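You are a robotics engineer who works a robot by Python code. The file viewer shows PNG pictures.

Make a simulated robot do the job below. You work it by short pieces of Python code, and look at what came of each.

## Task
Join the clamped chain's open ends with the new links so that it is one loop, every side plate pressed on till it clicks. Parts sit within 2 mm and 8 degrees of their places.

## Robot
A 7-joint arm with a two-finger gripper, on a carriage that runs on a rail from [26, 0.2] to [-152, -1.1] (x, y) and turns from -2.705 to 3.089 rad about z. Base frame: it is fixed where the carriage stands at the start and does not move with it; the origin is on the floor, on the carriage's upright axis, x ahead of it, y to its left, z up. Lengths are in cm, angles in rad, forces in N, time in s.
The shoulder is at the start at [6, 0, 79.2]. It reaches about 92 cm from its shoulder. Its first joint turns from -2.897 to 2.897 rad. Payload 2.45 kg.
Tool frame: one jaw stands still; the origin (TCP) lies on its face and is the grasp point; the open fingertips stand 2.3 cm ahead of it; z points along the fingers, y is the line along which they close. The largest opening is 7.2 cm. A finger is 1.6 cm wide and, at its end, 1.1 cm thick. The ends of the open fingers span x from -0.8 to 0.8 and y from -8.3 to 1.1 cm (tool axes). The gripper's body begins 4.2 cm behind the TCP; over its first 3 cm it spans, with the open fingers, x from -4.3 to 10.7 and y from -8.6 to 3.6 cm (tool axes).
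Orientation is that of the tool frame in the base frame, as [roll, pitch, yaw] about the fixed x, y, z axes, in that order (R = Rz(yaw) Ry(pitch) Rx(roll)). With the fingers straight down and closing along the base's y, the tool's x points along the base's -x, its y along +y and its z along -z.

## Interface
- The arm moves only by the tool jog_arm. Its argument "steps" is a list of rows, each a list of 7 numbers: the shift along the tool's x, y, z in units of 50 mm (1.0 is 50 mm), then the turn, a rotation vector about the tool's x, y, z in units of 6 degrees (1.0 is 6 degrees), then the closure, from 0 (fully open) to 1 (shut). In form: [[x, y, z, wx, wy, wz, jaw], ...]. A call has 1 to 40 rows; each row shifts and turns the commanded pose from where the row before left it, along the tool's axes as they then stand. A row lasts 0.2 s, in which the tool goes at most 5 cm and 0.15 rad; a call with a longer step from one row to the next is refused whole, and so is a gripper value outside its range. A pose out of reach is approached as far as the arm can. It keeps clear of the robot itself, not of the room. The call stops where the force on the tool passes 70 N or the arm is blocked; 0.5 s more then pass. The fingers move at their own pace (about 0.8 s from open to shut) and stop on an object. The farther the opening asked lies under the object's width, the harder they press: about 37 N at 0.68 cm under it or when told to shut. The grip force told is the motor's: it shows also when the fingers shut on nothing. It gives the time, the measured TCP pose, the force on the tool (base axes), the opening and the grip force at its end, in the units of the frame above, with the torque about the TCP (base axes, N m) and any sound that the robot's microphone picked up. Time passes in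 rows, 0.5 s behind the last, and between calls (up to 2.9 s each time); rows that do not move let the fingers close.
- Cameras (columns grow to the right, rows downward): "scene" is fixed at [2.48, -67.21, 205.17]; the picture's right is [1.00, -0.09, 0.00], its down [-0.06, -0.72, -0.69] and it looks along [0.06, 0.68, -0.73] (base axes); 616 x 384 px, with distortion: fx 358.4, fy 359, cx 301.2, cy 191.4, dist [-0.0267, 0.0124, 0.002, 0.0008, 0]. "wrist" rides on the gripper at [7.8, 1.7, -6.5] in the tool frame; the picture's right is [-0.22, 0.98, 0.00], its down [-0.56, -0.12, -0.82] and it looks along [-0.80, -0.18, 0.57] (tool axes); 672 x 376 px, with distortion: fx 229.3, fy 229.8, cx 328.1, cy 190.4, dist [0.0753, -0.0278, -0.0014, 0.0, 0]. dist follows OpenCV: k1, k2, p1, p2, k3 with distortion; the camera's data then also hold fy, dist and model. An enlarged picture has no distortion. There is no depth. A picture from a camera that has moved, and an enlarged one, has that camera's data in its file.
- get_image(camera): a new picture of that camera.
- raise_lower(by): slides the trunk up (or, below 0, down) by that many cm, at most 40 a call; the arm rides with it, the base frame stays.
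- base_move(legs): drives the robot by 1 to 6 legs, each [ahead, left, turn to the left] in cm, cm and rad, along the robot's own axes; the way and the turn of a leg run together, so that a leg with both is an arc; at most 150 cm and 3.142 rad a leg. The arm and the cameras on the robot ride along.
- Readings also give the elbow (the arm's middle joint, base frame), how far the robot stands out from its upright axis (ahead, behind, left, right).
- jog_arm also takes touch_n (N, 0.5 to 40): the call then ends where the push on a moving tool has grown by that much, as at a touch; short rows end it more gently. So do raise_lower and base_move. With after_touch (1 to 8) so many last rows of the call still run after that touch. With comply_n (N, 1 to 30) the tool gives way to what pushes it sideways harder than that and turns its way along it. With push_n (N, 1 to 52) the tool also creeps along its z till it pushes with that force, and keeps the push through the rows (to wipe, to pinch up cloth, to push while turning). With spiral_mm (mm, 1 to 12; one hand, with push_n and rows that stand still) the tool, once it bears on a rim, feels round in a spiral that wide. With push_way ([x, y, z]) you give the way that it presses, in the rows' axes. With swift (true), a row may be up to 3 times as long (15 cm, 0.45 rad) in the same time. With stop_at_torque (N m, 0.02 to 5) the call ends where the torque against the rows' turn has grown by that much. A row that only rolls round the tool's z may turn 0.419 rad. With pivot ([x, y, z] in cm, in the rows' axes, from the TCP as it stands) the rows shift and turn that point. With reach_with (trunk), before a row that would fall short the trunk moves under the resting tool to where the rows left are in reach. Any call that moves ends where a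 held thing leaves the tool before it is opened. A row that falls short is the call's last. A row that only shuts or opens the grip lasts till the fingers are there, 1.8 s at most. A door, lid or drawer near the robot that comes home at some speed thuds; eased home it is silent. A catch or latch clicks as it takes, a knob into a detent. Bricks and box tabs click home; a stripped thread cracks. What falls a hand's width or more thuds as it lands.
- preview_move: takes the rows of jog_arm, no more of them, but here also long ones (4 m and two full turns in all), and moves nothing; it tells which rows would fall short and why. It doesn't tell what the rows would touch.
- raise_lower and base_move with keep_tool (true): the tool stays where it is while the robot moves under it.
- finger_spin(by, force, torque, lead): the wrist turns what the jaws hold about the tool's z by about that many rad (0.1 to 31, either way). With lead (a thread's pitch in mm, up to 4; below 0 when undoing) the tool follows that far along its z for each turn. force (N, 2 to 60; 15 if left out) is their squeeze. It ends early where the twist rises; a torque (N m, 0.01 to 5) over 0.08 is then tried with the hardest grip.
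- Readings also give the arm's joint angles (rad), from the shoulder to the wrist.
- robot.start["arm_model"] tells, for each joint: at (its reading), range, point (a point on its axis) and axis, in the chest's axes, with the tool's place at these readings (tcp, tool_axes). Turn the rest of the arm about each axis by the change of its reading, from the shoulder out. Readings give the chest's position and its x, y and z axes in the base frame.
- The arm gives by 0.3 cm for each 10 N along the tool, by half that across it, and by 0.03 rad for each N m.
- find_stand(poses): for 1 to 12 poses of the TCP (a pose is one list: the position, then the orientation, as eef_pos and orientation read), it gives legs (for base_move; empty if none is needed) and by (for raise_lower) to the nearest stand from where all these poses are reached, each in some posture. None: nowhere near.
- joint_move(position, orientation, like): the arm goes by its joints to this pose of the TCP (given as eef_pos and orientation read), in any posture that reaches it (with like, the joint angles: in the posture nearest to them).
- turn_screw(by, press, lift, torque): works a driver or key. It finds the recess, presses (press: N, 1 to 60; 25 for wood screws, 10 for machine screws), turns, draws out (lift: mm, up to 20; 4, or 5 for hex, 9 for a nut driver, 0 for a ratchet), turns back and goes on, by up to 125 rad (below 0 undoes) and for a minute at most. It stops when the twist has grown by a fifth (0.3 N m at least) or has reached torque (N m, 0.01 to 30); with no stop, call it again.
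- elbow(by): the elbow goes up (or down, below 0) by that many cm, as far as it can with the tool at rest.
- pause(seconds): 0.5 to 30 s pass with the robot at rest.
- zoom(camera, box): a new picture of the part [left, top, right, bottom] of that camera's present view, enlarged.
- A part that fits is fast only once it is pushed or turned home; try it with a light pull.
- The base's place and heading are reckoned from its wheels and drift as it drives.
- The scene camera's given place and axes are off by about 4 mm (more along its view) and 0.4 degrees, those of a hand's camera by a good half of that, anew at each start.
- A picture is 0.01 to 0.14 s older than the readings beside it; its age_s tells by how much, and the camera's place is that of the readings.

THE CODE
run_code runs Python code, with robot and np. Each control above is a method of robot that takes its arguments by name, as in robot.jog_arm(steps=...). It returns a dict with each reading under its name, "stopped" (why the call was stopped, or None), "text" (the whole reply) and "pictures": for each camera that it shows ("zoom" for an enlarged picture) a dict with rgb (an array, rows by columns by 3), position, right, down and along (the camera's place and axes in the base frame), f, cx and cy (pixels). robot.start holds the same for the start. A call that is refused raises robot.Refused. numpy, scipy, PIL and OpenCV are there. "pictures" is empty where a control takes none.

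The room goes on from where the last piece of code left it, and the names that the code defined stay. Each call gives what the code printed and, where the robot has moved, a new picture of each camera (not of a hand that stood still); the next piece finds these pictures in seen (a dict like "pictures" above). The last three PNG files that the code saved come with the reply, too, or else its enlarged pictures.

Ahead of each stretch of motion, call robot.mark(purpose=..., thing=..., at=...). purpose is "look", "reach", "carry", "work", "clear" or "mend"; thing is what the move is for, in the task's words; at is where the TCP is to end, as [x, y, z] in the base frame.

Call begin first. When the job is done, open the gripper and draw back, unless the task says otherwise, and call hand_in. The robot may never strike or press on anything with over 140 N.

Request:
begin()

```text
The code runs in /workdir/runs/start0.
time_s: 0.0
eef_pos: [40.22, 28.64, 112.73]
orientation: [3.141, -0.001, -3.141]
wrist_force: [1.2, -0.2, 0.1]
moment: [0.03, 0.0, -0.01]
gripper_width: 7.17
grasp_force: 0.0
joint angles: [-0.534, 0.29, 0.251, 0.969, -1.004, 2.426, -0.176]
elbow: [18.45, 8.41, 117.16]
trunk travel left (down, up): [-27.5, 31.5]
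robot x, y, heading: [-0.05, 0.04, 0.002]
stands out: [47.1, 173.1, 34.4, 21.9]
chest position: [0.07, 0.07, 79.22]
chest axes: [[1.0, 0.0, 0.0], [0.0, 1.0, 0.0], [0.0, 0.0, 1.0]]
at 0 s; pictures: scene, wrist
```

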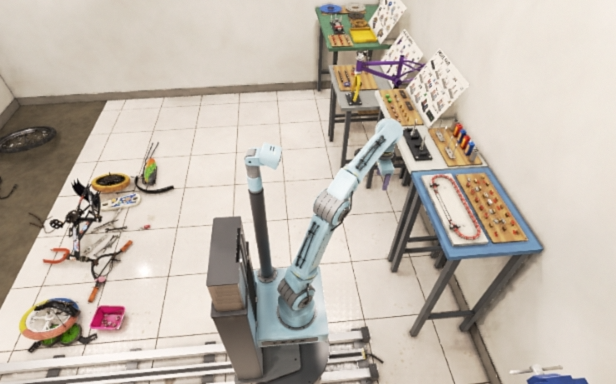

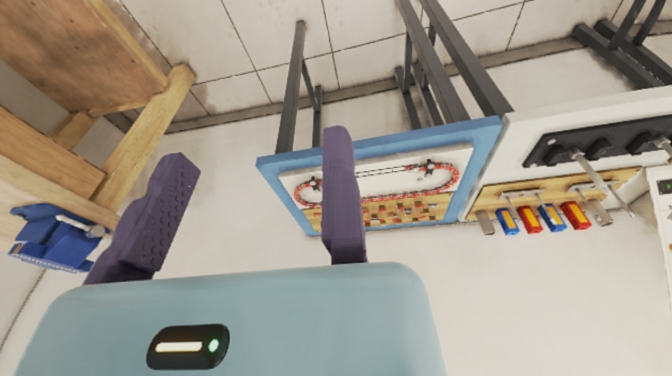

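```python
import json
print(robot.start.keys())
for k,v in robot.start.items():
    if k!='pictures': print(k, v)
for k,p in robot.start['pictures'].items():
    print(k,{a:b for a,b in p.items() if a!='rgb'})
z=robot.zoom(camera='scene',box=[410,160,550,260])
print(z['text'])
z2=robot.zoom(camera='wrist',box=[270,130,490,250])
```

```text
dict_keys(['stopped', 'text', 'time_s', 'eef_pos', 'orientation', 'wrist_force', 'moment', 'gripper_width', 'grasp_force', 'joint angles', 'elbow', 'trunk travel left (down, up)', 'robot x, y, heading', 'stands out', 'chest position', 'chest axes', 'pictures', 'arm_model'])
stopped None
text time_s: 0.0
eef_pos: [40.22, 28.64, 112.73]
orientation: [3.141, -0.001, -3.141]
wrist_force: [1.2, -0.2, 0.1]
moment: [0.03, 0.0, -0.01]
gripper_width: 7.17
grasp_force: 0.0
joint angles: [-0.534, 0.29, 0.251, 0.969, -1.004, 2.426, -0.176]
elbow: [18.45, 8.41, 117.16]
trunk travel left (down, up): [-27.5, 31.5]
robot x, y, heading: [-0.05, 0.04, 0.002]
stands out: [47.1, 173.1, 34.4, 21.9]
chest position: [0.07, 0.07, 79.22]
chest axes: [[1.0, 0.0, 0.0], [0.0, 1.0, 0.0], [0.0, 0.0, 1.0]]
time_s 0.0
eef_pos [40.22, 28.64, 112.73]
orientation [3.141, -0.001, -3.141]
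wrist_force [1.2, -0.2, 0.1]
moment [0.03, 0.0, -0.01]
gripper_width 7.17
grasp_force 0.0
joint angles [-0.534, 0.29, 0.251, 0.969, -1.004, 2.426, -0.176]
elbow [18.45, 8.41, 117.16]
trunk travel left (down, up) [-27.5, 31.5]
robot x, y, heading [-0.05, 0.04, 0.002]
stands out [47.1, 173.1, 34.4, 21.9]
chest position [0.07, 0.07, 79.22]
chest axes [[1.0, 0.0, 0.0], [0.0, 1.0, 0.0], [0.0, 0.0, 1.0]]
arm_model {'at': [-0.53425, 0.28903, 0.25203, 0.96848, -1.00374, 2.42583, -0.1761], 'range': [[-2.86234, 2.86234], [-1.46608, 2.05949], [-2.56563, 2.56563], [0.03491, 2.56563], [-2.86234, 2.86234], [-2.86234, 2.86234], [-3.00197, 3.00197]], 'point': [[6.0, 0.0, -16.84], [6.0, 0.0, 0.0], [8.99, 1.77, 11.67], [18.53, 8.52, 37.85], [25.03, 14.22, 44.74], [40.29, 28.51, 51.7], [40.29, 28.51, 44.7]], 'axis': [[0.0, 0.0, -1.0], [-0.5092, 0.8607, 0.0], [0.2453, 0.1451, 0.9585], [-0.6988, 0.7118, 0.071], [0.6927, 0.6485, 0.3157], [0.1519, 0.8525, -0.5002], [0.0, 0.0, -1.0]], 'slides': [False, False, False, False, False, False, False], 'tcp': [40.29, 28.51, 33.54], 'tool_axes': [[-1.0, 0.0002, 0.0], [0.0002, 1.0, 0.0], [0.0, 0.0, -1.0]]}
scene {'position': array([  2.48, -67.21, 205.17]), 'right': array([ 0.9962, -0.087 ,  0.    ]), 'down': array([-0.0633, -0.7244, -0.6864]), 'along': array([ 0.0597,  0.6838, -0.7272]), 'f': 358.4, 'cx': 301.2, 'cy': 191.4, 'fy': 359.0, 'dist': array([-0.0267,  0.0124,  0.002 ,  0.0008,  0.    ]), 'model': 'radial', 'age_s': 0.106}
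wrist {'position': array([ 32.46,  30.48, 119.2 ]), 'right': array([2.188e-01, 9.758e-01, 6.000e-04]), 'down': array([ 0.5591, -0.1259,  0.8195]), 'along': array([ 0.7996, -0.1789, -0.5731]), 'f': 229.3, 'cx': 328.1, 'cy': 190.4, 'fy': 229.8, 'dist': array([ 0.0753, -0.0278, -0.0014,  0.    ,  0.    ]), 'model': 'radial', 'age_s': 0.114}
3.82 times; it has an f, cx and cy of its own
at 0 s; pictures: 002_zoom.png, 003_zoom.png
```

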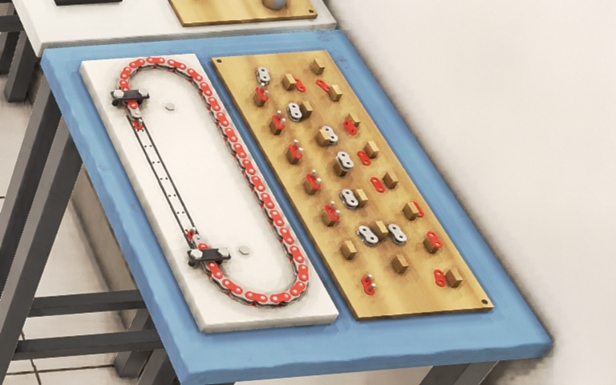

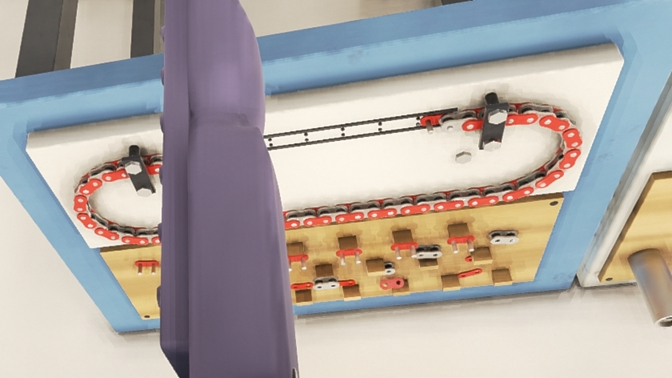

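```python
from PIL import Image
import cv2
def sv(img,name,s=1):
    im=Image.fromarray(np.asarray(img).astype(np.uint8))
    if s!=1: im=im.resize((int(im.width*s),int(im.height*s)),Image.LANCZOS)
    im.save(name)
Z={}
for n,b in dict(a=[425,165,505,215],b=[440,200,530,256]).items():
    z=robot.zoom(camera='scene',box=b); Z[n]=z['pictures']['zoom']; print(z['text'], {a:b for a,b in Z[n].items() if a!='rgb'})
    sv(Z[n]['rgb'],f's_{n}.png',2)
z=robot.zoom(camera='wrist',box=[355,155,467,230]);Z['w']=z['pictures']['zoom'];sv(Z['w']['rgb'],'s_w.png',2)
```

```text
7.60 times; it has an f, cx and cy of its own {'position': array([  2.48, -67.21, 205.17]), 'right': array([ 0.9962, -0.087 ,  0.    ]), 'down': array([-0.0633, -0.7244, -0.6864]), 'along': array([ 0.0597,  0.6838, -0.7272]), 'f': 2722.2, 'cx': -942.5, 'cy': 204.8, 'age_s': 0.106}
6.75 times; it has an f, cx and cy of its own {'position': array([  2.48, -67.21, 205.17]), 'right': array([ 0.9962, -0.087 ,  0.    ]), 'down': array([-0.0633, -0.7244, -0.6864]), 'along': array([ 0.0597,  0.6838, -0.7272]), 'f': 2418.1, 'cx': -939.3, 'cy': -54.1, 'age_s': 0.106}
at 0 s; pictures: s_a.png, s_b.png, s_w.png
```

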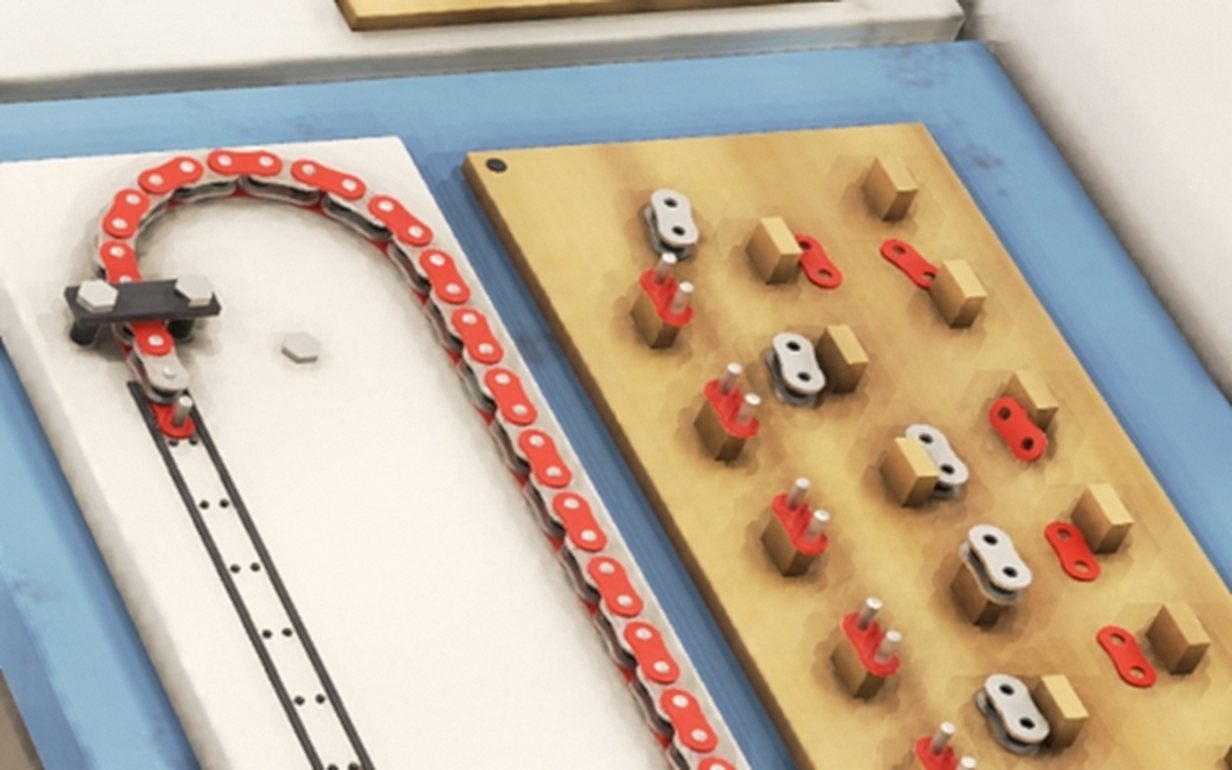

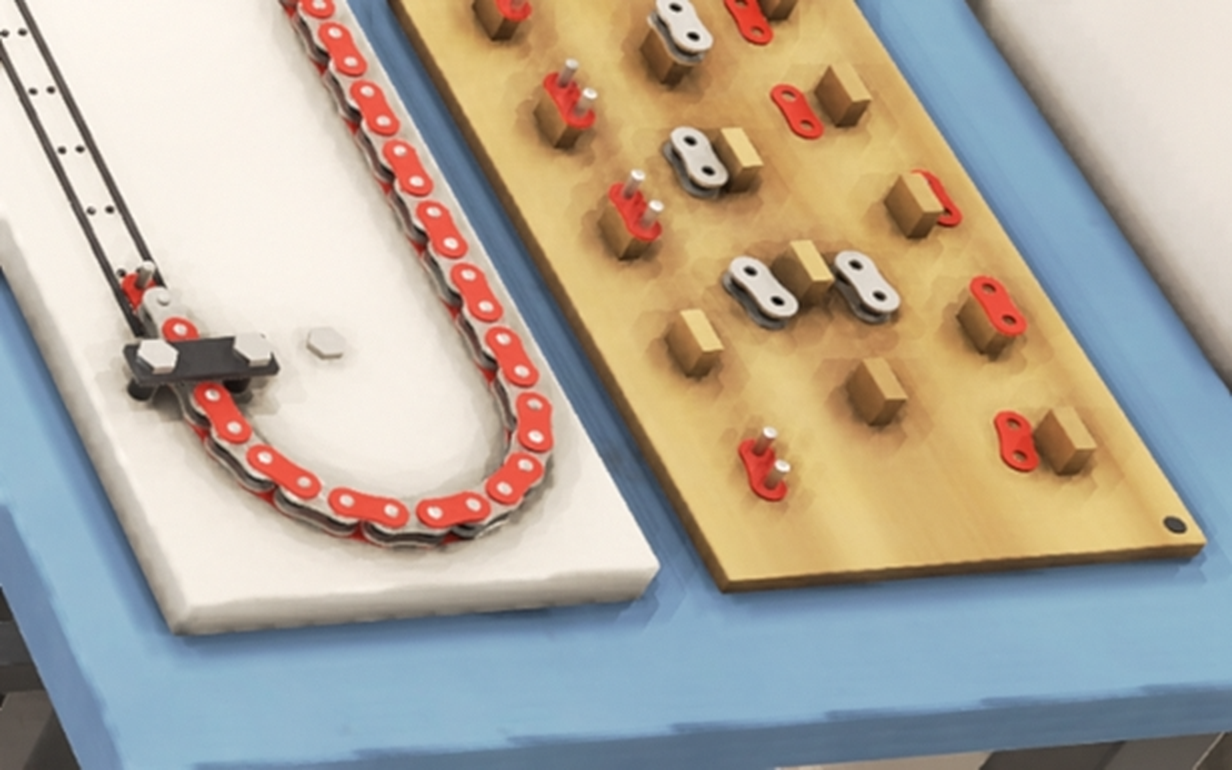

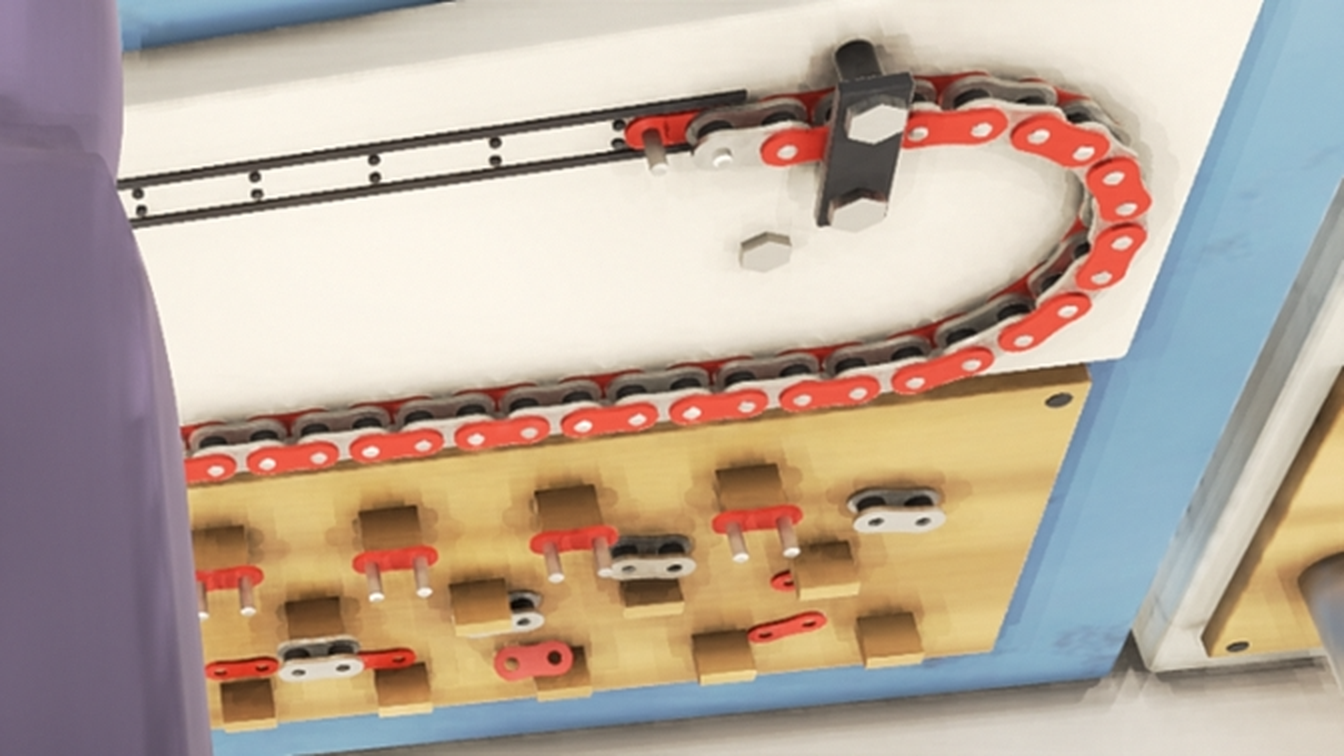

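```python
from scipy.spatial.transform import Rotation as Rot
np.set_printoptions(precision=3,suppress=True,linewidth=150)
def ray(p,u,v,s=1):
    u=(u+0.5)/s-0.5; v=(v+0.5)/s-0.5
    if 'dist' in p and p.get('dist') is not None:
        K=np.array([[p['f'],0,p['cx']],[0,p.get('fy',p['f']),p['cy']],[0,0,1]])
        x,y=cv2.undistortPoints(np.array([[[u,v]]],float),K,np.array(p['dist'],float))[0,0]
    else:
        x=(u-p['cx'])/p['f']; y=(v-p['cy'])/p['f']
    d=x*np.array(p['right'])+y*np.array(p['down'])+np.array(p['along'])
    return np.array(p['position'],float),d/np.linalg.norm(d)
def tri(rs):
    A=np.zeros((3,3));b=np.zeros(3)
    for o,d in rs:
        M=np.eye(3)-np.outer(d,d);A+=M;b+=M@o
    X=np.linalg.solve(A,b)
    return X,[round(float(np.linalg.norm(np.cross(X-o,d))),3) for o,d in rs]
def onz(r,z):
    o,d=r; return o+d*(z-o[2])/d[2]
def proj(p,X):
    X=np.atleast_2d(X)-np.array(p['position'])
    x=X@np.array(p['right']);y=X@np.array(p['down']);z=X@np.array(p['along'])
    x=x/z;y=y/z
    if p.get('dist') is not None:
        k1,k2,p1,p2,k3=p['dist'];r2=x*x+y*y;g=1+k1*r2+k2*r2*r2+k3*r2**3
        x,y=x*g+2*p1*x*y+p2*(r2+2*x*x),y*g+p1*(r2+2*y*y)+2*p2*x*y
    return np.c_[p['f']*x+p['cx'],p.get('fy',p['f'])*y+p['cy']]
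pairs={'woodscrew':((496,165),(1058,401)),'hex':((300,345),(765,255)),'dot1a':((204,504),(495,143)),'dot1b':((224,503),(495,161)),
'dot2a':((235,568),(374,160)),'dot3a':((267,634),(255,177)),'dot4a':((299,700),(138,193)),
'pinEnd':((184,402),(659,169)),'pinEnd0':((169,373),(722,160)),'chainpin':((156,341),(787,152)),
'pl1 p1':((668,260),(793,552)),'pl1 p2':((686,288),(741,557)),'pl2 p1':((734,370),(606,573)),'pl2 p2':((752,400),(557,578)),
'in1 h1':((670,202),(924,518)),'in1 h2':((678,231),(877,522)),'in2 h1':((793,346),(675,568)),'in2 h2':((804,377),(629,572)),
'in4 h1':((990,539),(344,667)),'in4 h2':((1011,572),(299,672)),
'sp1 h1':((897,249),(809,622)),'sp1 h2':((926,276),(765,634)),'sp3 h1':((1008,412),(555,658)),'sp3 h2':((1028,445),(511,662)),
'woodcorner':((467,153),(1088,378)),'woodcorner2':((921,123),(995,652)),'whitecorner':((398,136),(1125,357))}
for k,(a,w) in pairs.items():
    print(k,*tri([ray(Z['a'],*a,s=2),ray(Z['w'],*w,s=2)]))
```

```text
woodscrew [88.621 50.178 85.081] [0.292, 0.292]
hex [78.737 41.751 86.297] [0.202, 0.202]
dot1a [73.624 35.728 86.078] [0.127, 0.127]
dot1b [74.234 35.723 86.083] [0.137, 0.137]
dot2a [73.605 33.124 86.118] [0.109, 0.109]
dot3a [73.597 30.516 86.149] [0.098, 0.098]
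dot4a [73.55  27.919 86.214] [0.069, 0.069]
pinEnd [73.891 38.962 87.13 ] [0.188, 0.188]
pinEnd0 [73.915 40.256 87.071] [0.214, 0.214]
chainpin [73.984 41.601 87.052] [0.204, 0.204]
pl1 p1 [90.385 43.14  87.716] [0.314, 0.314]
pl1 p2 [90.384 41.842 87.743] [0.266, 0.266]
pl2 p1 [90.378 38.338 87.792] [0.27, 0.27]
pl2 p2 [90.377 37.064 87.802] [0.252, 0.252]
in1 h1 [92.846 47.311 85.825] [0.252, 0.252]
in1 h2 [92.518 45.983 85.938] [0.289, 0.289]
in2 h1 [93.894 40.727 86.004] [0.239, 0.239]
in2 h2 [93.653 39.414 86.073] [0.273, 0.273]
in4 h1 [95.094 31.225 87.517] [0.175, 0.175]
in4 h2 [95.116 29.922 87.524] [0.171, 0.171]
sp1 h1 [99.373 45.086 85.374] [0.239, 0.239]
sp1 h2 [99.714 43.822 85.441] [0.255, 0.255]
sp3 h1 [99.293 37.602 85.806] [0.19, 0.19]
sp3 h2 [99.325 36.286 85.765] [0.202, 0.202]
woodcorner [87.983 50.872 84.926] [0.24, 0.24]
woodcorner2 [102.873  50.888  85.173] [0.368, 0.368]
whitecorner [85.414 50.884 85.964] [0.303, 0.303]
at 0 s; pictures: none, as the robot has not moved
```

```python
def ortho(p,x0,x1,y0,y1,z,ppc=40,grid=1):
    # picture: right = +x, up = +y
    xs=np.arange(x0,x1,1/ppc);ys=np.arange(y1,y0,-1/ppc)
    X,Y=np.meshgrid(xs,ys)
    uv=proj(p,np.c_[X.ravel(),Y.ravel(),np.full(X.size,z)]).astype(np.float32)
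    im=cv2.remap(np.ascontiguousarray(p['rgb']),uv[:,0].reshape(X.shape),uv[:,1].reshape(X.shape),cv2.INTER_CUBIC)
    if grid:
        for x in np.arange(np.ceil(x0/grid)*grid,x1,grid):
            u=int(round((x-x0)*ppc));cv2.line(im,(u,0),(u,8),(0,0,255),1);cv2.putText(im,f'{x:g}',(u-8,20),0,0.35,(0,0,255),1)
        for y in np.arange(np.ceil(y0/grid)*grid,y1,grid):
            v=int(round((y1-y)*ppc));cv2.line(im,(0,v),(8,v),(0,0,255),1);cv2.putText(im,f'{y:g}',(10,v+4),0,0.35,(0,0,255),1)
    return im
a=ortho(Z['a'],70,104,26,52,85.3,36);b=ortho(Z['b'],70,104,8,34,85.3,36)
sv(a,'o_a.png');sv(b,'o_b.png')
def Rtool(yaw):
    # fingers down, tool y pointing to base angle yaw
    y=np.array([np.cos(yaw),np.sin(yaw),0]);z=np.array([0,0,-1.]);return np.c_[np.cross(y,z),y,z]
def rpy(R): return Rot.from_matrix(R).as_euler('xyz').tolist()
for nm,yaw in [('A',0),('B',np.pi)]:
    poses=[[x,y,z]+rpy(Rtool(yaw)) for x,y,z in [(74,40,89),(74,18,89),(100,47,87),(100,13,87),(90,45,98),(100,47,95)]]
    r=robot.find_stand(poses=poses);print(nm,r['text'])
```

```text
A legs: None
by: None
B legs: None
by: None
at 0 s; pictures: scene, wrist, o_a.png, o_b.png
```

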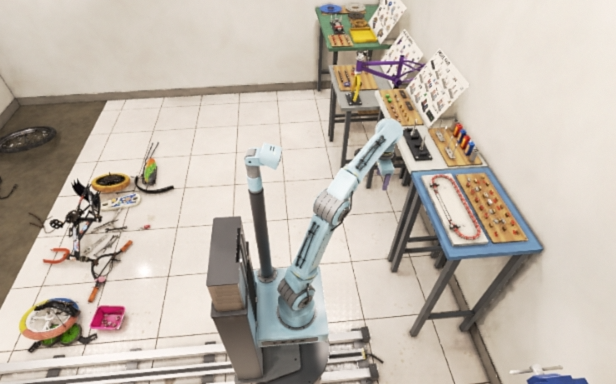

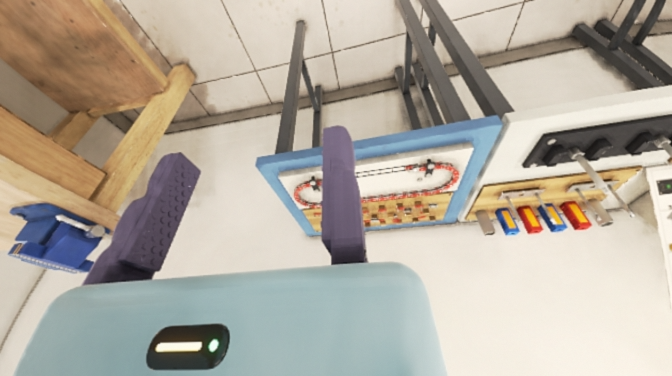

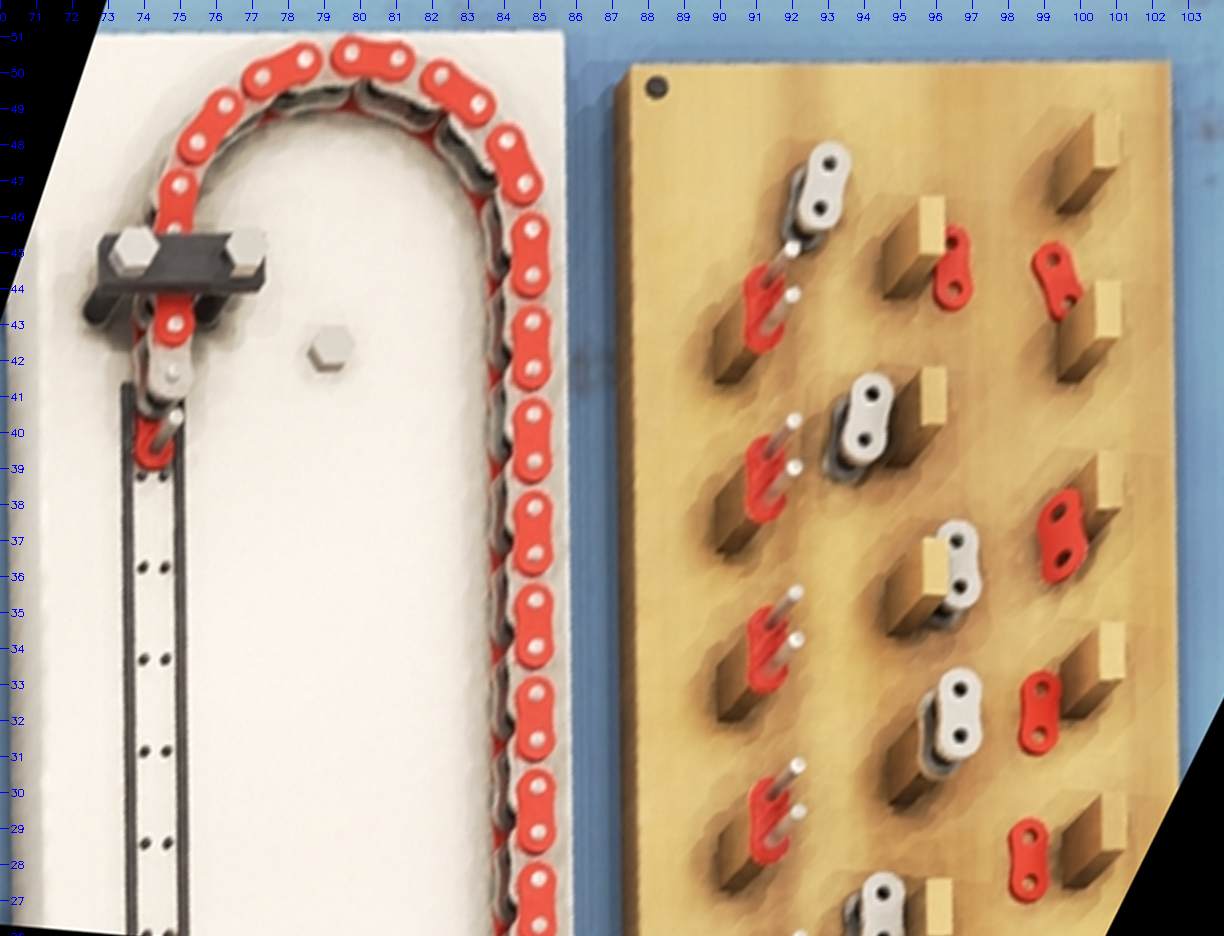

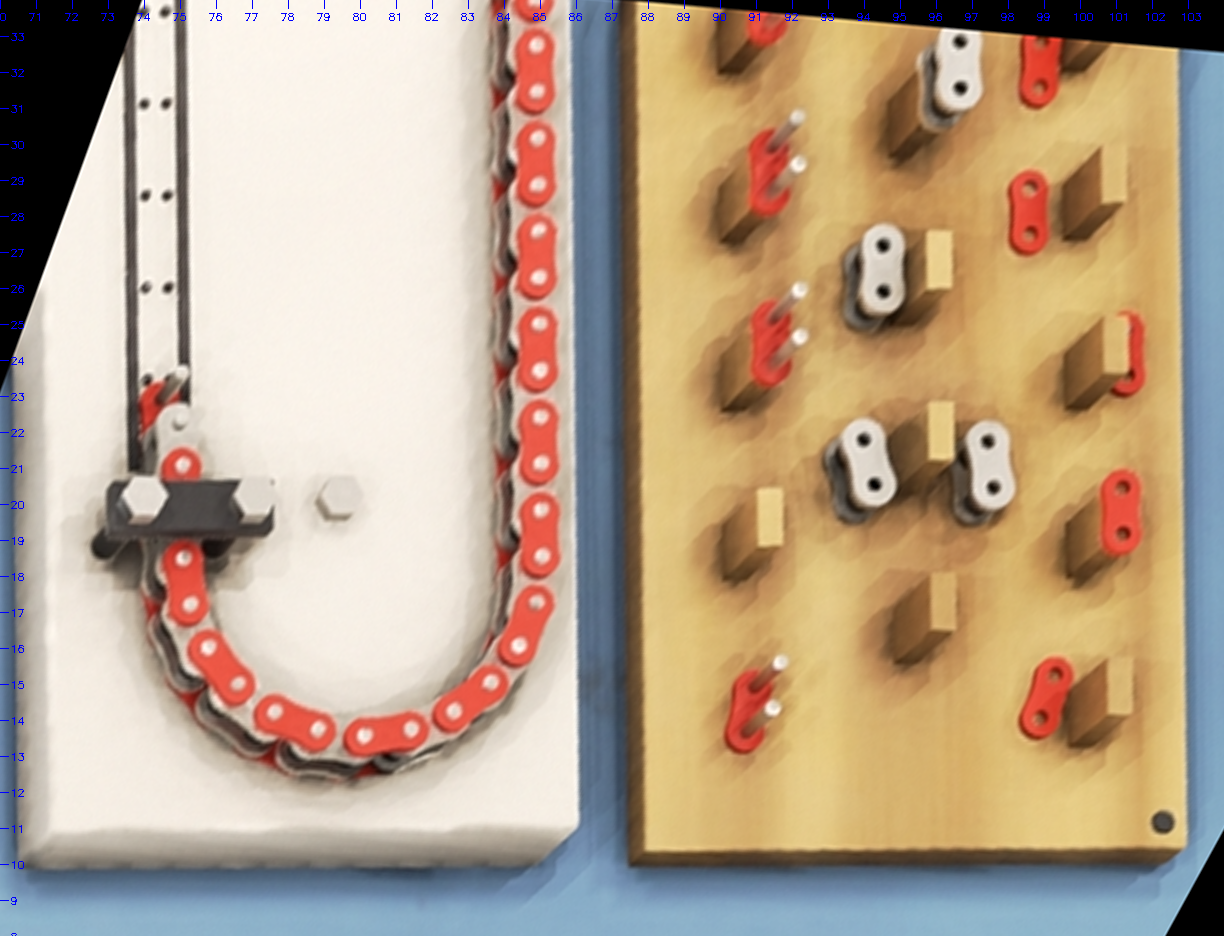

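```python
AM=robot.start['arm_model']
def fk(q):
    T=np.eye(4)
    pts=[]
    for i in range(7):
        a=np.array(AM['axis'][i],float);a/=np.linalg.norm(a);p=np.array(AM['point'][i],float)
        pts.append((T@np.r_[p,1])[:3])
        R=Rot.from_rotvec(a*(q[i]-AM['at'][i])).as_matrix();M=np.eye(4);M[:3,:3]=R;M[:3,3]=p-R@p
        T=T@M
    E=np.eye(4);E[:3,:3]=np.array(AM['tool_axes']).T;E[:3,3]=AM['tcp']
    return T@E,np.array(pts)
T,pts=fk(np.zeros(7));print(T,pts)
for q4 in [0.035,0.1,0.2,0.3,0.4,0.5,0.7,1.0]:
    T,pts=fk([0,0,0,q4,0,0,0]);print(q4,np.linalg.norm(pts[5]-pts[1]))
for P in [(74,40,89),(90.4,42.5,88.5),(93.8,40,87.5),(96,35.5,87.5),(99,32,87.4),(99.3,37,87.5),(101.3,24,87.4),(92.7,46.6,87.5),(99.4,44.5,87.4)]:
    print(P,np.hypot(P[0]-26,P[1]-.2).round(1),robot.find_stand(poses=[list(P)+rpy(Rtool(0))])['text'].replace('\n',' '))
z=robot.zoom(camera='wrist',box=[290,110,400,280]);Z['f1']=z['pictures']['zoom'];sv(Z['f1']['rgb'],'f1.png',2)
z=robot.zoom(camera='wrist',box=[70,140,230,290]);Z['f2']=z['pictures']['zoom'];sv(Z['f2']['rgb'],'f2.png',2)
z=robot.zoom(camera='scene',box=[345,130,425,200]);Z['f3']=z['pictures']['zoom'];sv(Z['f3']['rgb'],'f3.png',2)
```

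```text
[[ 1.     0.    -0.     5.999]
 [-0.     1.     0.     0.005]
 [ 0.    -0.     1.    91.158]
 [ 0.     0.     0.     1.   ]] [[  6.      0.    -16.84 ]
 [  6.      0.      0.   ]
 [  6.004   0.001  12.176]
 [  9.827  -0.001  40.59 ]
 [  6.006   0.004  50.964]
 [  6.      0.003  72.998]
 [  5.999   0.004  79.998]]
0.035 73.12103699672198
0.1 73.29063041115955
0.2 73.40222494286287
0.3 73.33260822851844
0.4 73.08196071562911
0.5 72.65093229030094
0.7 71.25267288401925
1.0 67.84550623384116
(74, 40, 89) 62.4 legs: [[25.74, 0.18, 0.0]] by: 20.0
(90.4, 42.5, 88.5) 77.0 legs: None by: None
(93.8, 40, 87.5) 78.6 legs: None by: None
(96, 35.5, 87.5) 78.4 legs: None by: None
(99, 32, 87.4) 79.6 legs: None by: None
(99.3, 37, 87.5) 82.0 legs: None by: None
(101.3, 24, 87.4) 79.0 legs: None by: None
(92.7, 46.6, 87.5) 81.3 legs: None by: None
(99.4, 44.5, 87.4) 85.7 legs: None by: None
at 0 s; pictures: scene, wrist, f1.png, f2.png, f3.png
```

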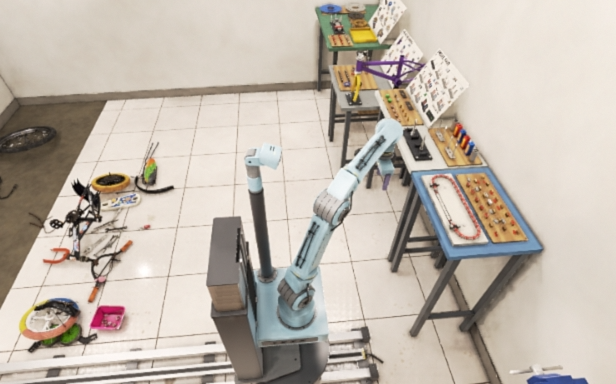

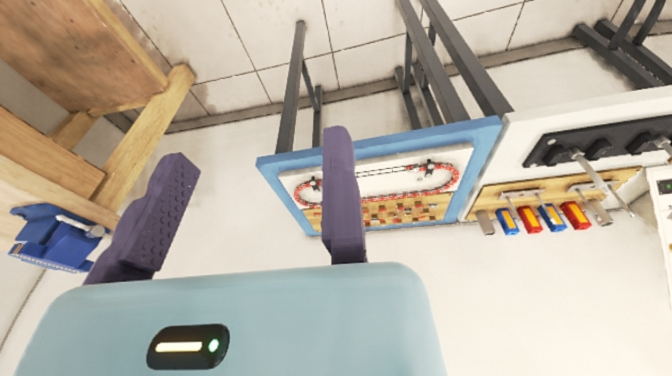

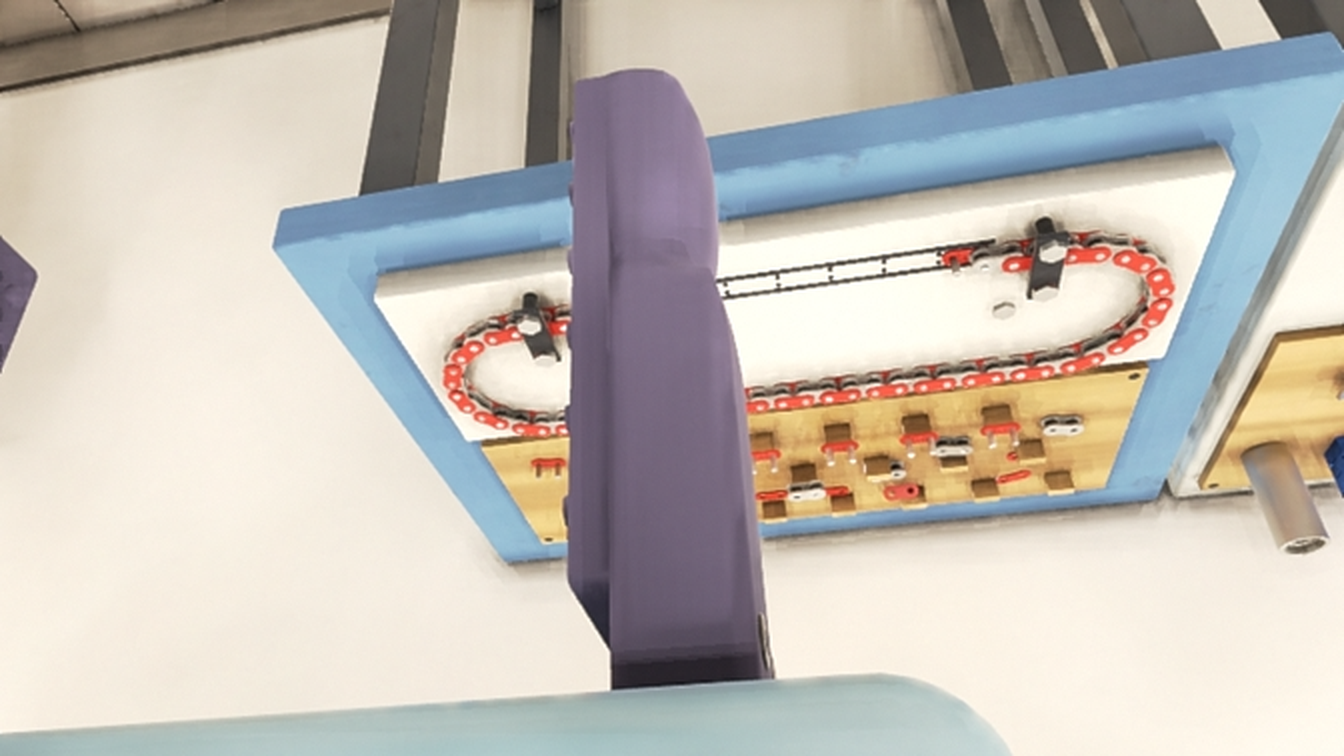

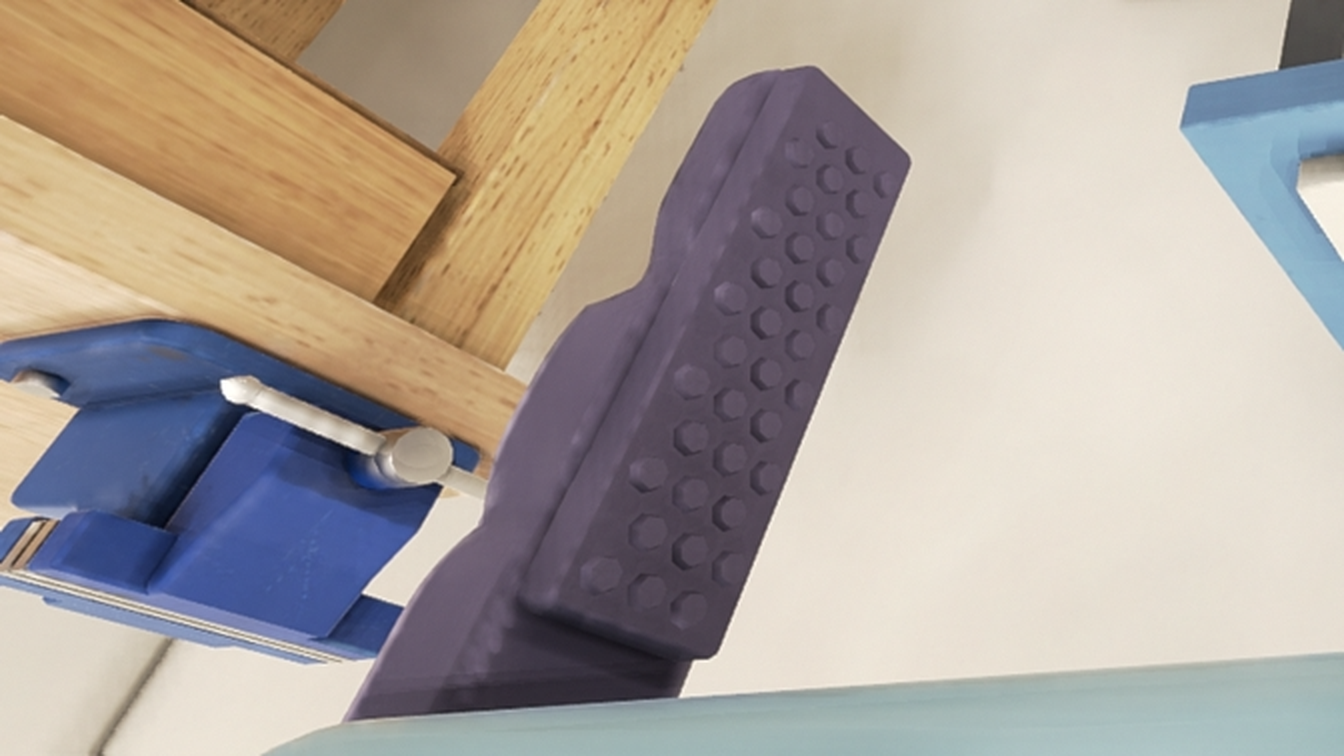

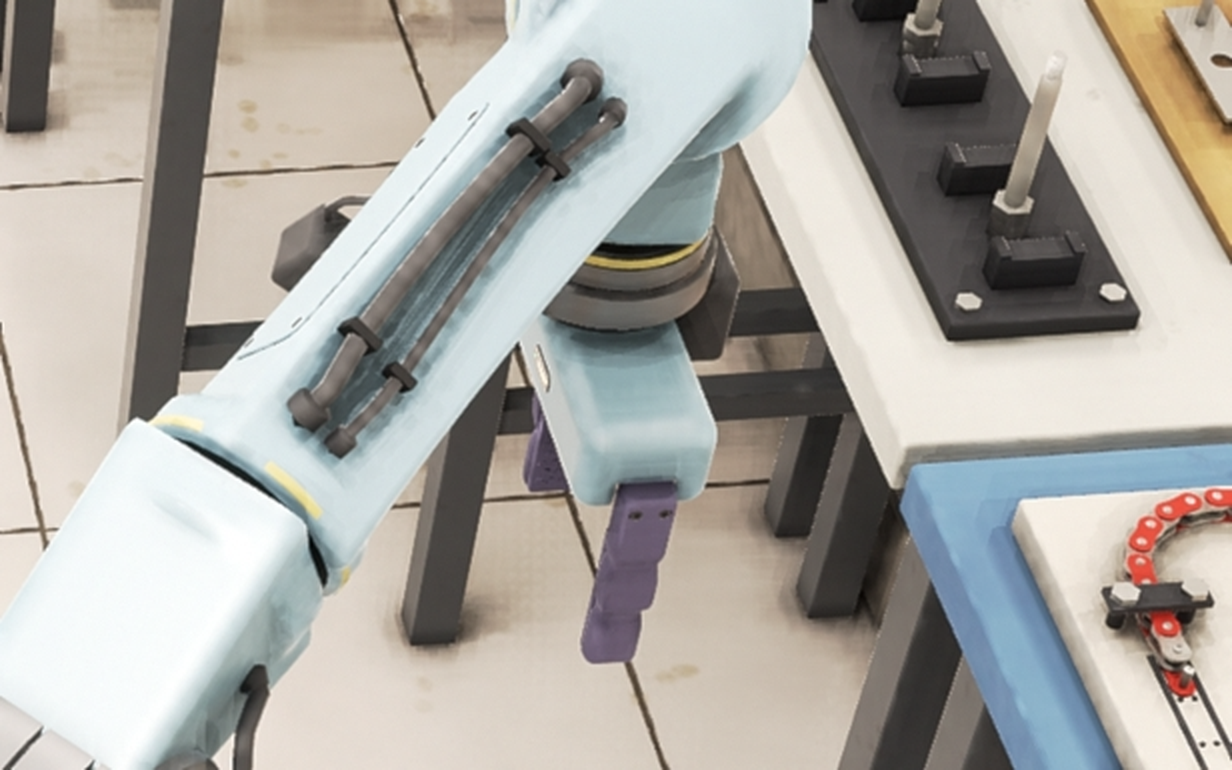

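```python
import time
S0=robot.start['pictures']['scene'];W0=robot.start['pictures']['wrist']
z=robot.zoom(camera='scene',box=[380,220,580,384]);Z['g']=z['pictures']['zoom'];sv(Z['g']['rgb'],'g.png',2)
for uv in [(230,117),(400,77),(560,40)]:
    print(onz(ray(W0,*uv),0))
for uv in [(411,172),(448,256),(543,248),(488,166)]:
    print(onz(ray(S0,*uv),84.3))
z=robot.zoom(camera='wrist',box=[180,20,480,190]);Z['g2']=z['pictures']['zoom'];sv(Z['g2']['rgb'],'g2.png',2)
```

```text
[108.996 -48.385   0.   ]
[106.01   52.757   0.   ]
[105.613 122.769   0.   ]
[67.118 54.812 84.3  ]
[67.485  6.309 84.3  ]
[107.644   6.584  84.3  ]
[107.017  55.837  84.3  ]
at 0 s; pictures: g.png, g2.png
```

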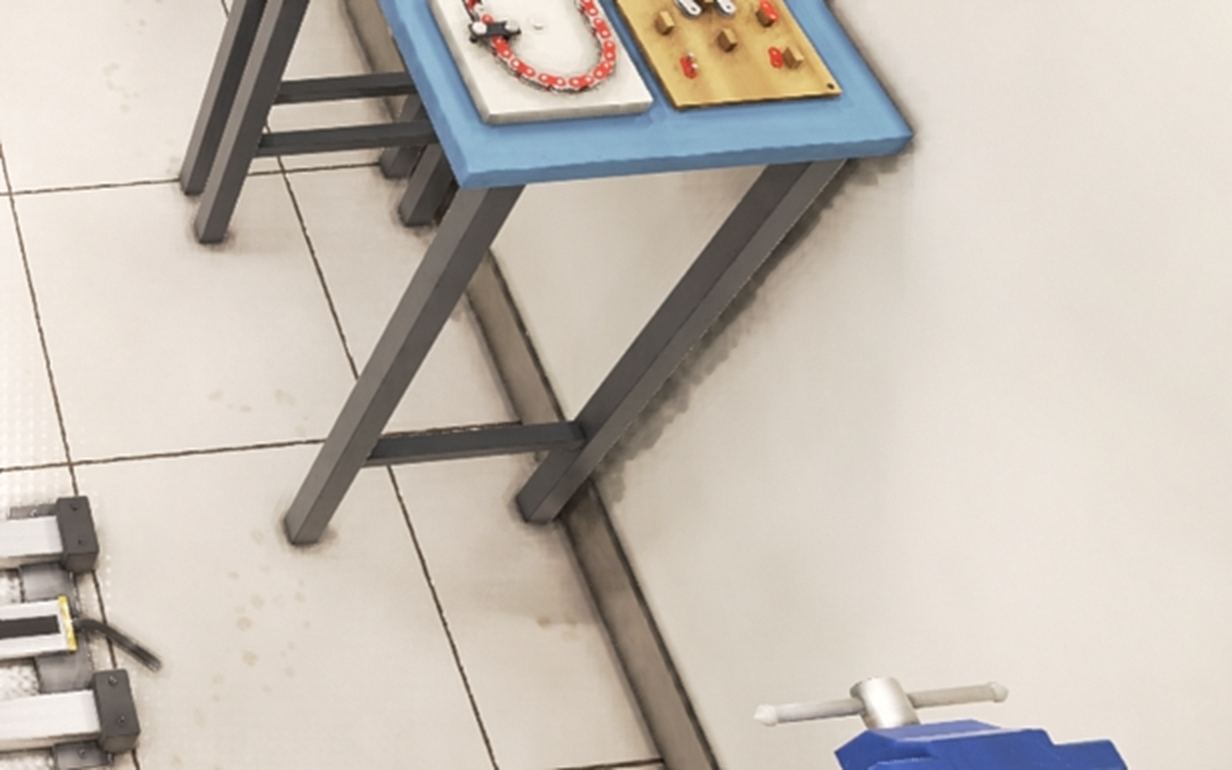

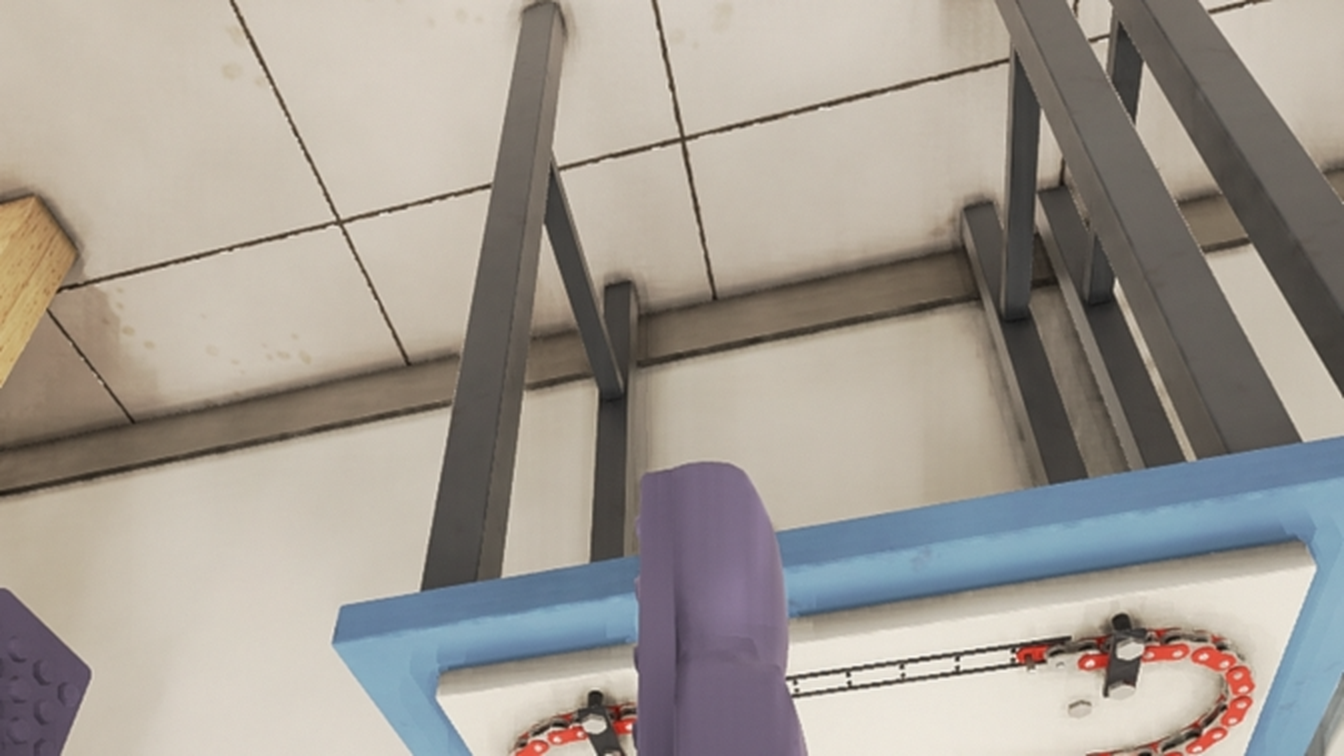

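```python
LAST={}
def show(r):
    LAST['r']=r
    print({k:r.get(k) for k in ['stopped','time_s','eef_pos','orientation','wrist_force','gripper_width','grasp_force']}, [l for l in r['text'].split('\n') if 'sound' in l.lower() or 'click' in l.lower() or 'short' in l.lower()])
robot.mark(purpose='reach',thing='the new links on the parts board',at=[66.2,28.8,112.7])
r=robot.base_move(legs=[[26.05,0.1,0]]);print(r['text'])
r=robot.base_move(legs=[[0,0,0.47]],keep_tool=True);print(r['text'])
r=robot.raise_lower(by=25.0,keep_tool=True);print(r['text']);LAST['r']=r
```

```text
time_s: 2.0
eef_pos: [66.06, 28.56, 112.7]
orientation: [3.141, -0.001, 3.14]
wrist_force: [0.0, 0.0, 0.3]
moment: [0.02, 0.0, 0.0]
gripper_width: 7.17
grasp_force: 0.0
joint angles: [-0.534, 0.29, 0.251, 0.969, -1.004, 2.426, -0.176]
elbow: [44.06, 8.31, 117.22]
trunk travel left (down, up): [-27.5, 31.5]
robot x, y, heading: [25.15, 0.02, 0.001]
stands out: [45.7, 198.7, 34.4, 21.9]
chest position: [25.68, 0.08, 79.23]
chest axes: [[1.0, -0.0018, -0.0001], [0.0018, 1.0, 0.0], [0.0001, 0.0, 1.0]]
time_s: 6.4
eef_pos: [65.91, 28.74, 112.81]
orientation: [3.141, 0.001, -3.137]
wrist_force: [-1.1, -0.4, 0.6]
moment: [0.01, 0.01, 0.01]
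gripper_width: 7.17
grasp_force: 0.0
joint angles: [-0.145, 0.246, 0.033, 1.025, -0.909, 2.386, -0.26]
elbow: [42.19, 10.59, 117.53]
trunk travel left (down, up): [-27.5, 31.5]
robot x, y, heading: [25.92, 0.41, 0.472]
stands out: [55.2, 183.2, 99.6, 21.8]
chest position: [25.7, 0.08, 79.23]
chest axes: [[0.8915, 0.453, 0.0], [-0.453, 0.8915, 0.0], [0.0, -0.0001, 1.0]]
time_s: 10.6
eef_pos: [65.89, 28.72, 112.64]
orientation: [3.141, 0.001, -3.137]
wrist_force: [-0.1, 0.0, -0.4]
moment: [0.0, -0.01, 0.02]
gripper_width: 7.17
grasp_force: 0.0
joint angles: [-0.133, 0.232, 0.04, 1.831, -0.365, 1.271, 0.293]
elbow: [41.94, 10.26, 142.49]
trunk travel left (down, up): [-52.5, 6.5]
robot x, y, heading: [25.92, 0.41, 0.472]
stands out: [54.0, 183.2, 99.6, 21.9]
chest position: [25.63, 0.25, 104.06]
chest axes: [[0.8915, 0.453, 0.0], [-0.453, 0.8915, 0.0], [0.0, 0.0, 1.0]]
at 11 s; pictures: scene, wrist
```

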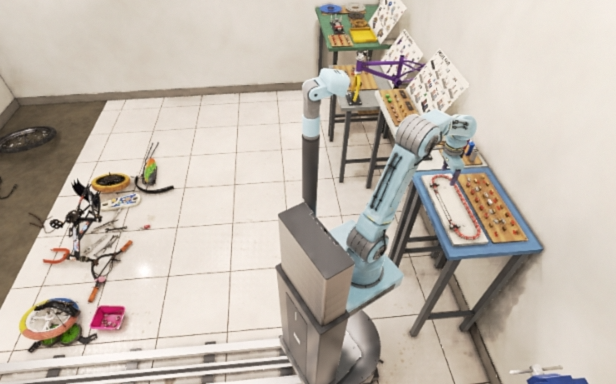

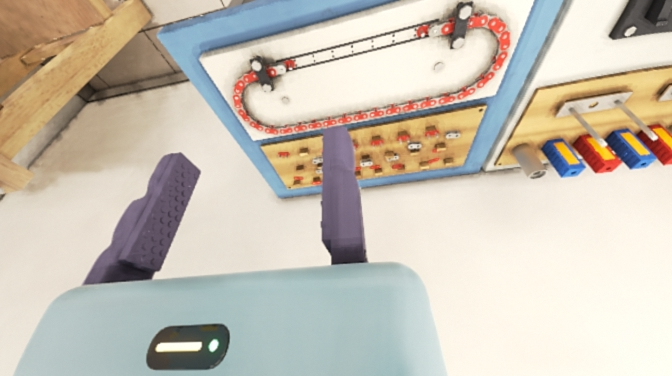

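```python
import pickle,os
SH={}
def shot(name,box,mag=6.0,cam='wrist'):
    """stitched, undistorted picture of box (in plain picture pixels)"""
    W,H=(672,376) if cam=='wrist' else (616,384)
    tw,th=W/mag,H/mag
    l,t,r_,b=box
    nx=max(1,int(np.ceil((r_-l-tw)/(tw*0.88)-1e-6))+1);ny=max(1,int(np.ceil((b-t-th)/(th*0.85)-1e-6))+1)
    xs=np.linspace(l,r_-tw,nx) if nx>1 else [(l+r_-tw)/2];ys=np.linspace(t,b-th,ny) if ny>1 else [(t+b-th)/2]
    tiles=[]
    for y in ys:
        for x in xs:
            x=min(max(x,0),W-tw);y=min(max(y,0),H-th)
            tiles.append(robot.zoom(camera=cam,box=[float(x),float(y),float(x+tw),float(y+th)])['pictures']['zoom'])
    f=(229.3 if cam=='wrist' else 358.4)*mag
    x0=min(-p['cx']/p['f'] for p in tiles);x1=max((W-1-p['cx'])/p['f'] for p in tiles)
    y0=min(-p['cy']/p['f'] for p in tiles);y1=max((H-1-p['cy'])/p['f'] for p in tiles)
    cx,cy=-x0*f,-y0*f;Wd,Hd=int((x1-x0)*f)+1,int((y1-y0)*f)+1
    acc=np.zeros((Hd,Wd,3),np.float32);ws=np.zeros((Hd,Wd),np.float32)
    wx=np.minimum(np.arange(W),np.arange(W)[::-1])+.5;wy=np.minimum(np.arange(H),np.arange(H)[::-1])+.5
    wt=(np.minimum(wx,30)[None]*np.minimum(wy,30)[:,None]).astype(np.float32)
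    for p in tiles:
        s=f/p['f'];M=np.array([[s,0,cx-s*p['cx']],[0,s,cy-s*p['cy']]])
        w=cv2.warpAffine(wt,M,(Wd,Hd));acc+=cv2.warpAffine(p['rgb'].astype(np.float32),M,(Wd,Hd),flags=cv2.INTER_CUBIC,borderMode=cv2.BORDER_REPLICATE)*w[...,None];ws+=w
    img=np.clip(acc/np.maximum(ws,1e-6)[...,None],0,255).astype(np.uint8)
    p0=tiles[0];r=LAST['r']
    P=dict(rgb=img,f=f,cx=cx,cy=cy,position=np.array(p0['position']),right=np.array(p0['right']),down=np.array(p0['down']),along=np.array(p0['along']),
           eef=np.array(r['eef_pos']),ori=np.array(r['orientation']),q=r['joint angles'],width=r['gripper_width'],ntiles=len(tiles))
    SH[name]=P
    os.makedirs('sh',exist_ok=True);pickle.dump(P,open(f'sh/{name}.pkl','wb'))
    return P
t=time.time()
P=shot('v0a',[235,10,490,100]);print(P['ntiles'],P['rgb'].shape,time.time()-t);sv(P['rgb'],'v0a.png')
P=shot('v0b',[265,105,490,195]);print(P['ntiles'],P['rgb'].shape,time.time()-t);sv(P['rgb'],'v0b.png')
print({k:v for k,v in P.items() if k!='rgb'})
```

```text
6 (524, 1487, 3) 3.1485440731048584
6 (535, 1328, 3) 6.779758453369141
{'f': 1375.8000000000002, 'cx': 376.4938802083334, 'cy': 507.6848160728482, 'position': array([ 58.14,  30.56, 119.07]), 'right': array([ 0.214,  0.977, -0.002]), 'down': array([ 0.559, -0.121,  0.821]), 'along': array([ 0.801, -0.176, -0.572]), 'eef': array([ 65.89,  28.72, 112.64]), 'ori': array([ 3.141,  0.001, -3.137]), 'q': [-0.133, 0.232, 0.04, 1.831, -0.365, 1.271, 0.293], 'width': 7.17, 'ntiles': 6}
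at 11 s; pictures: v0a.png, v0b.png
```

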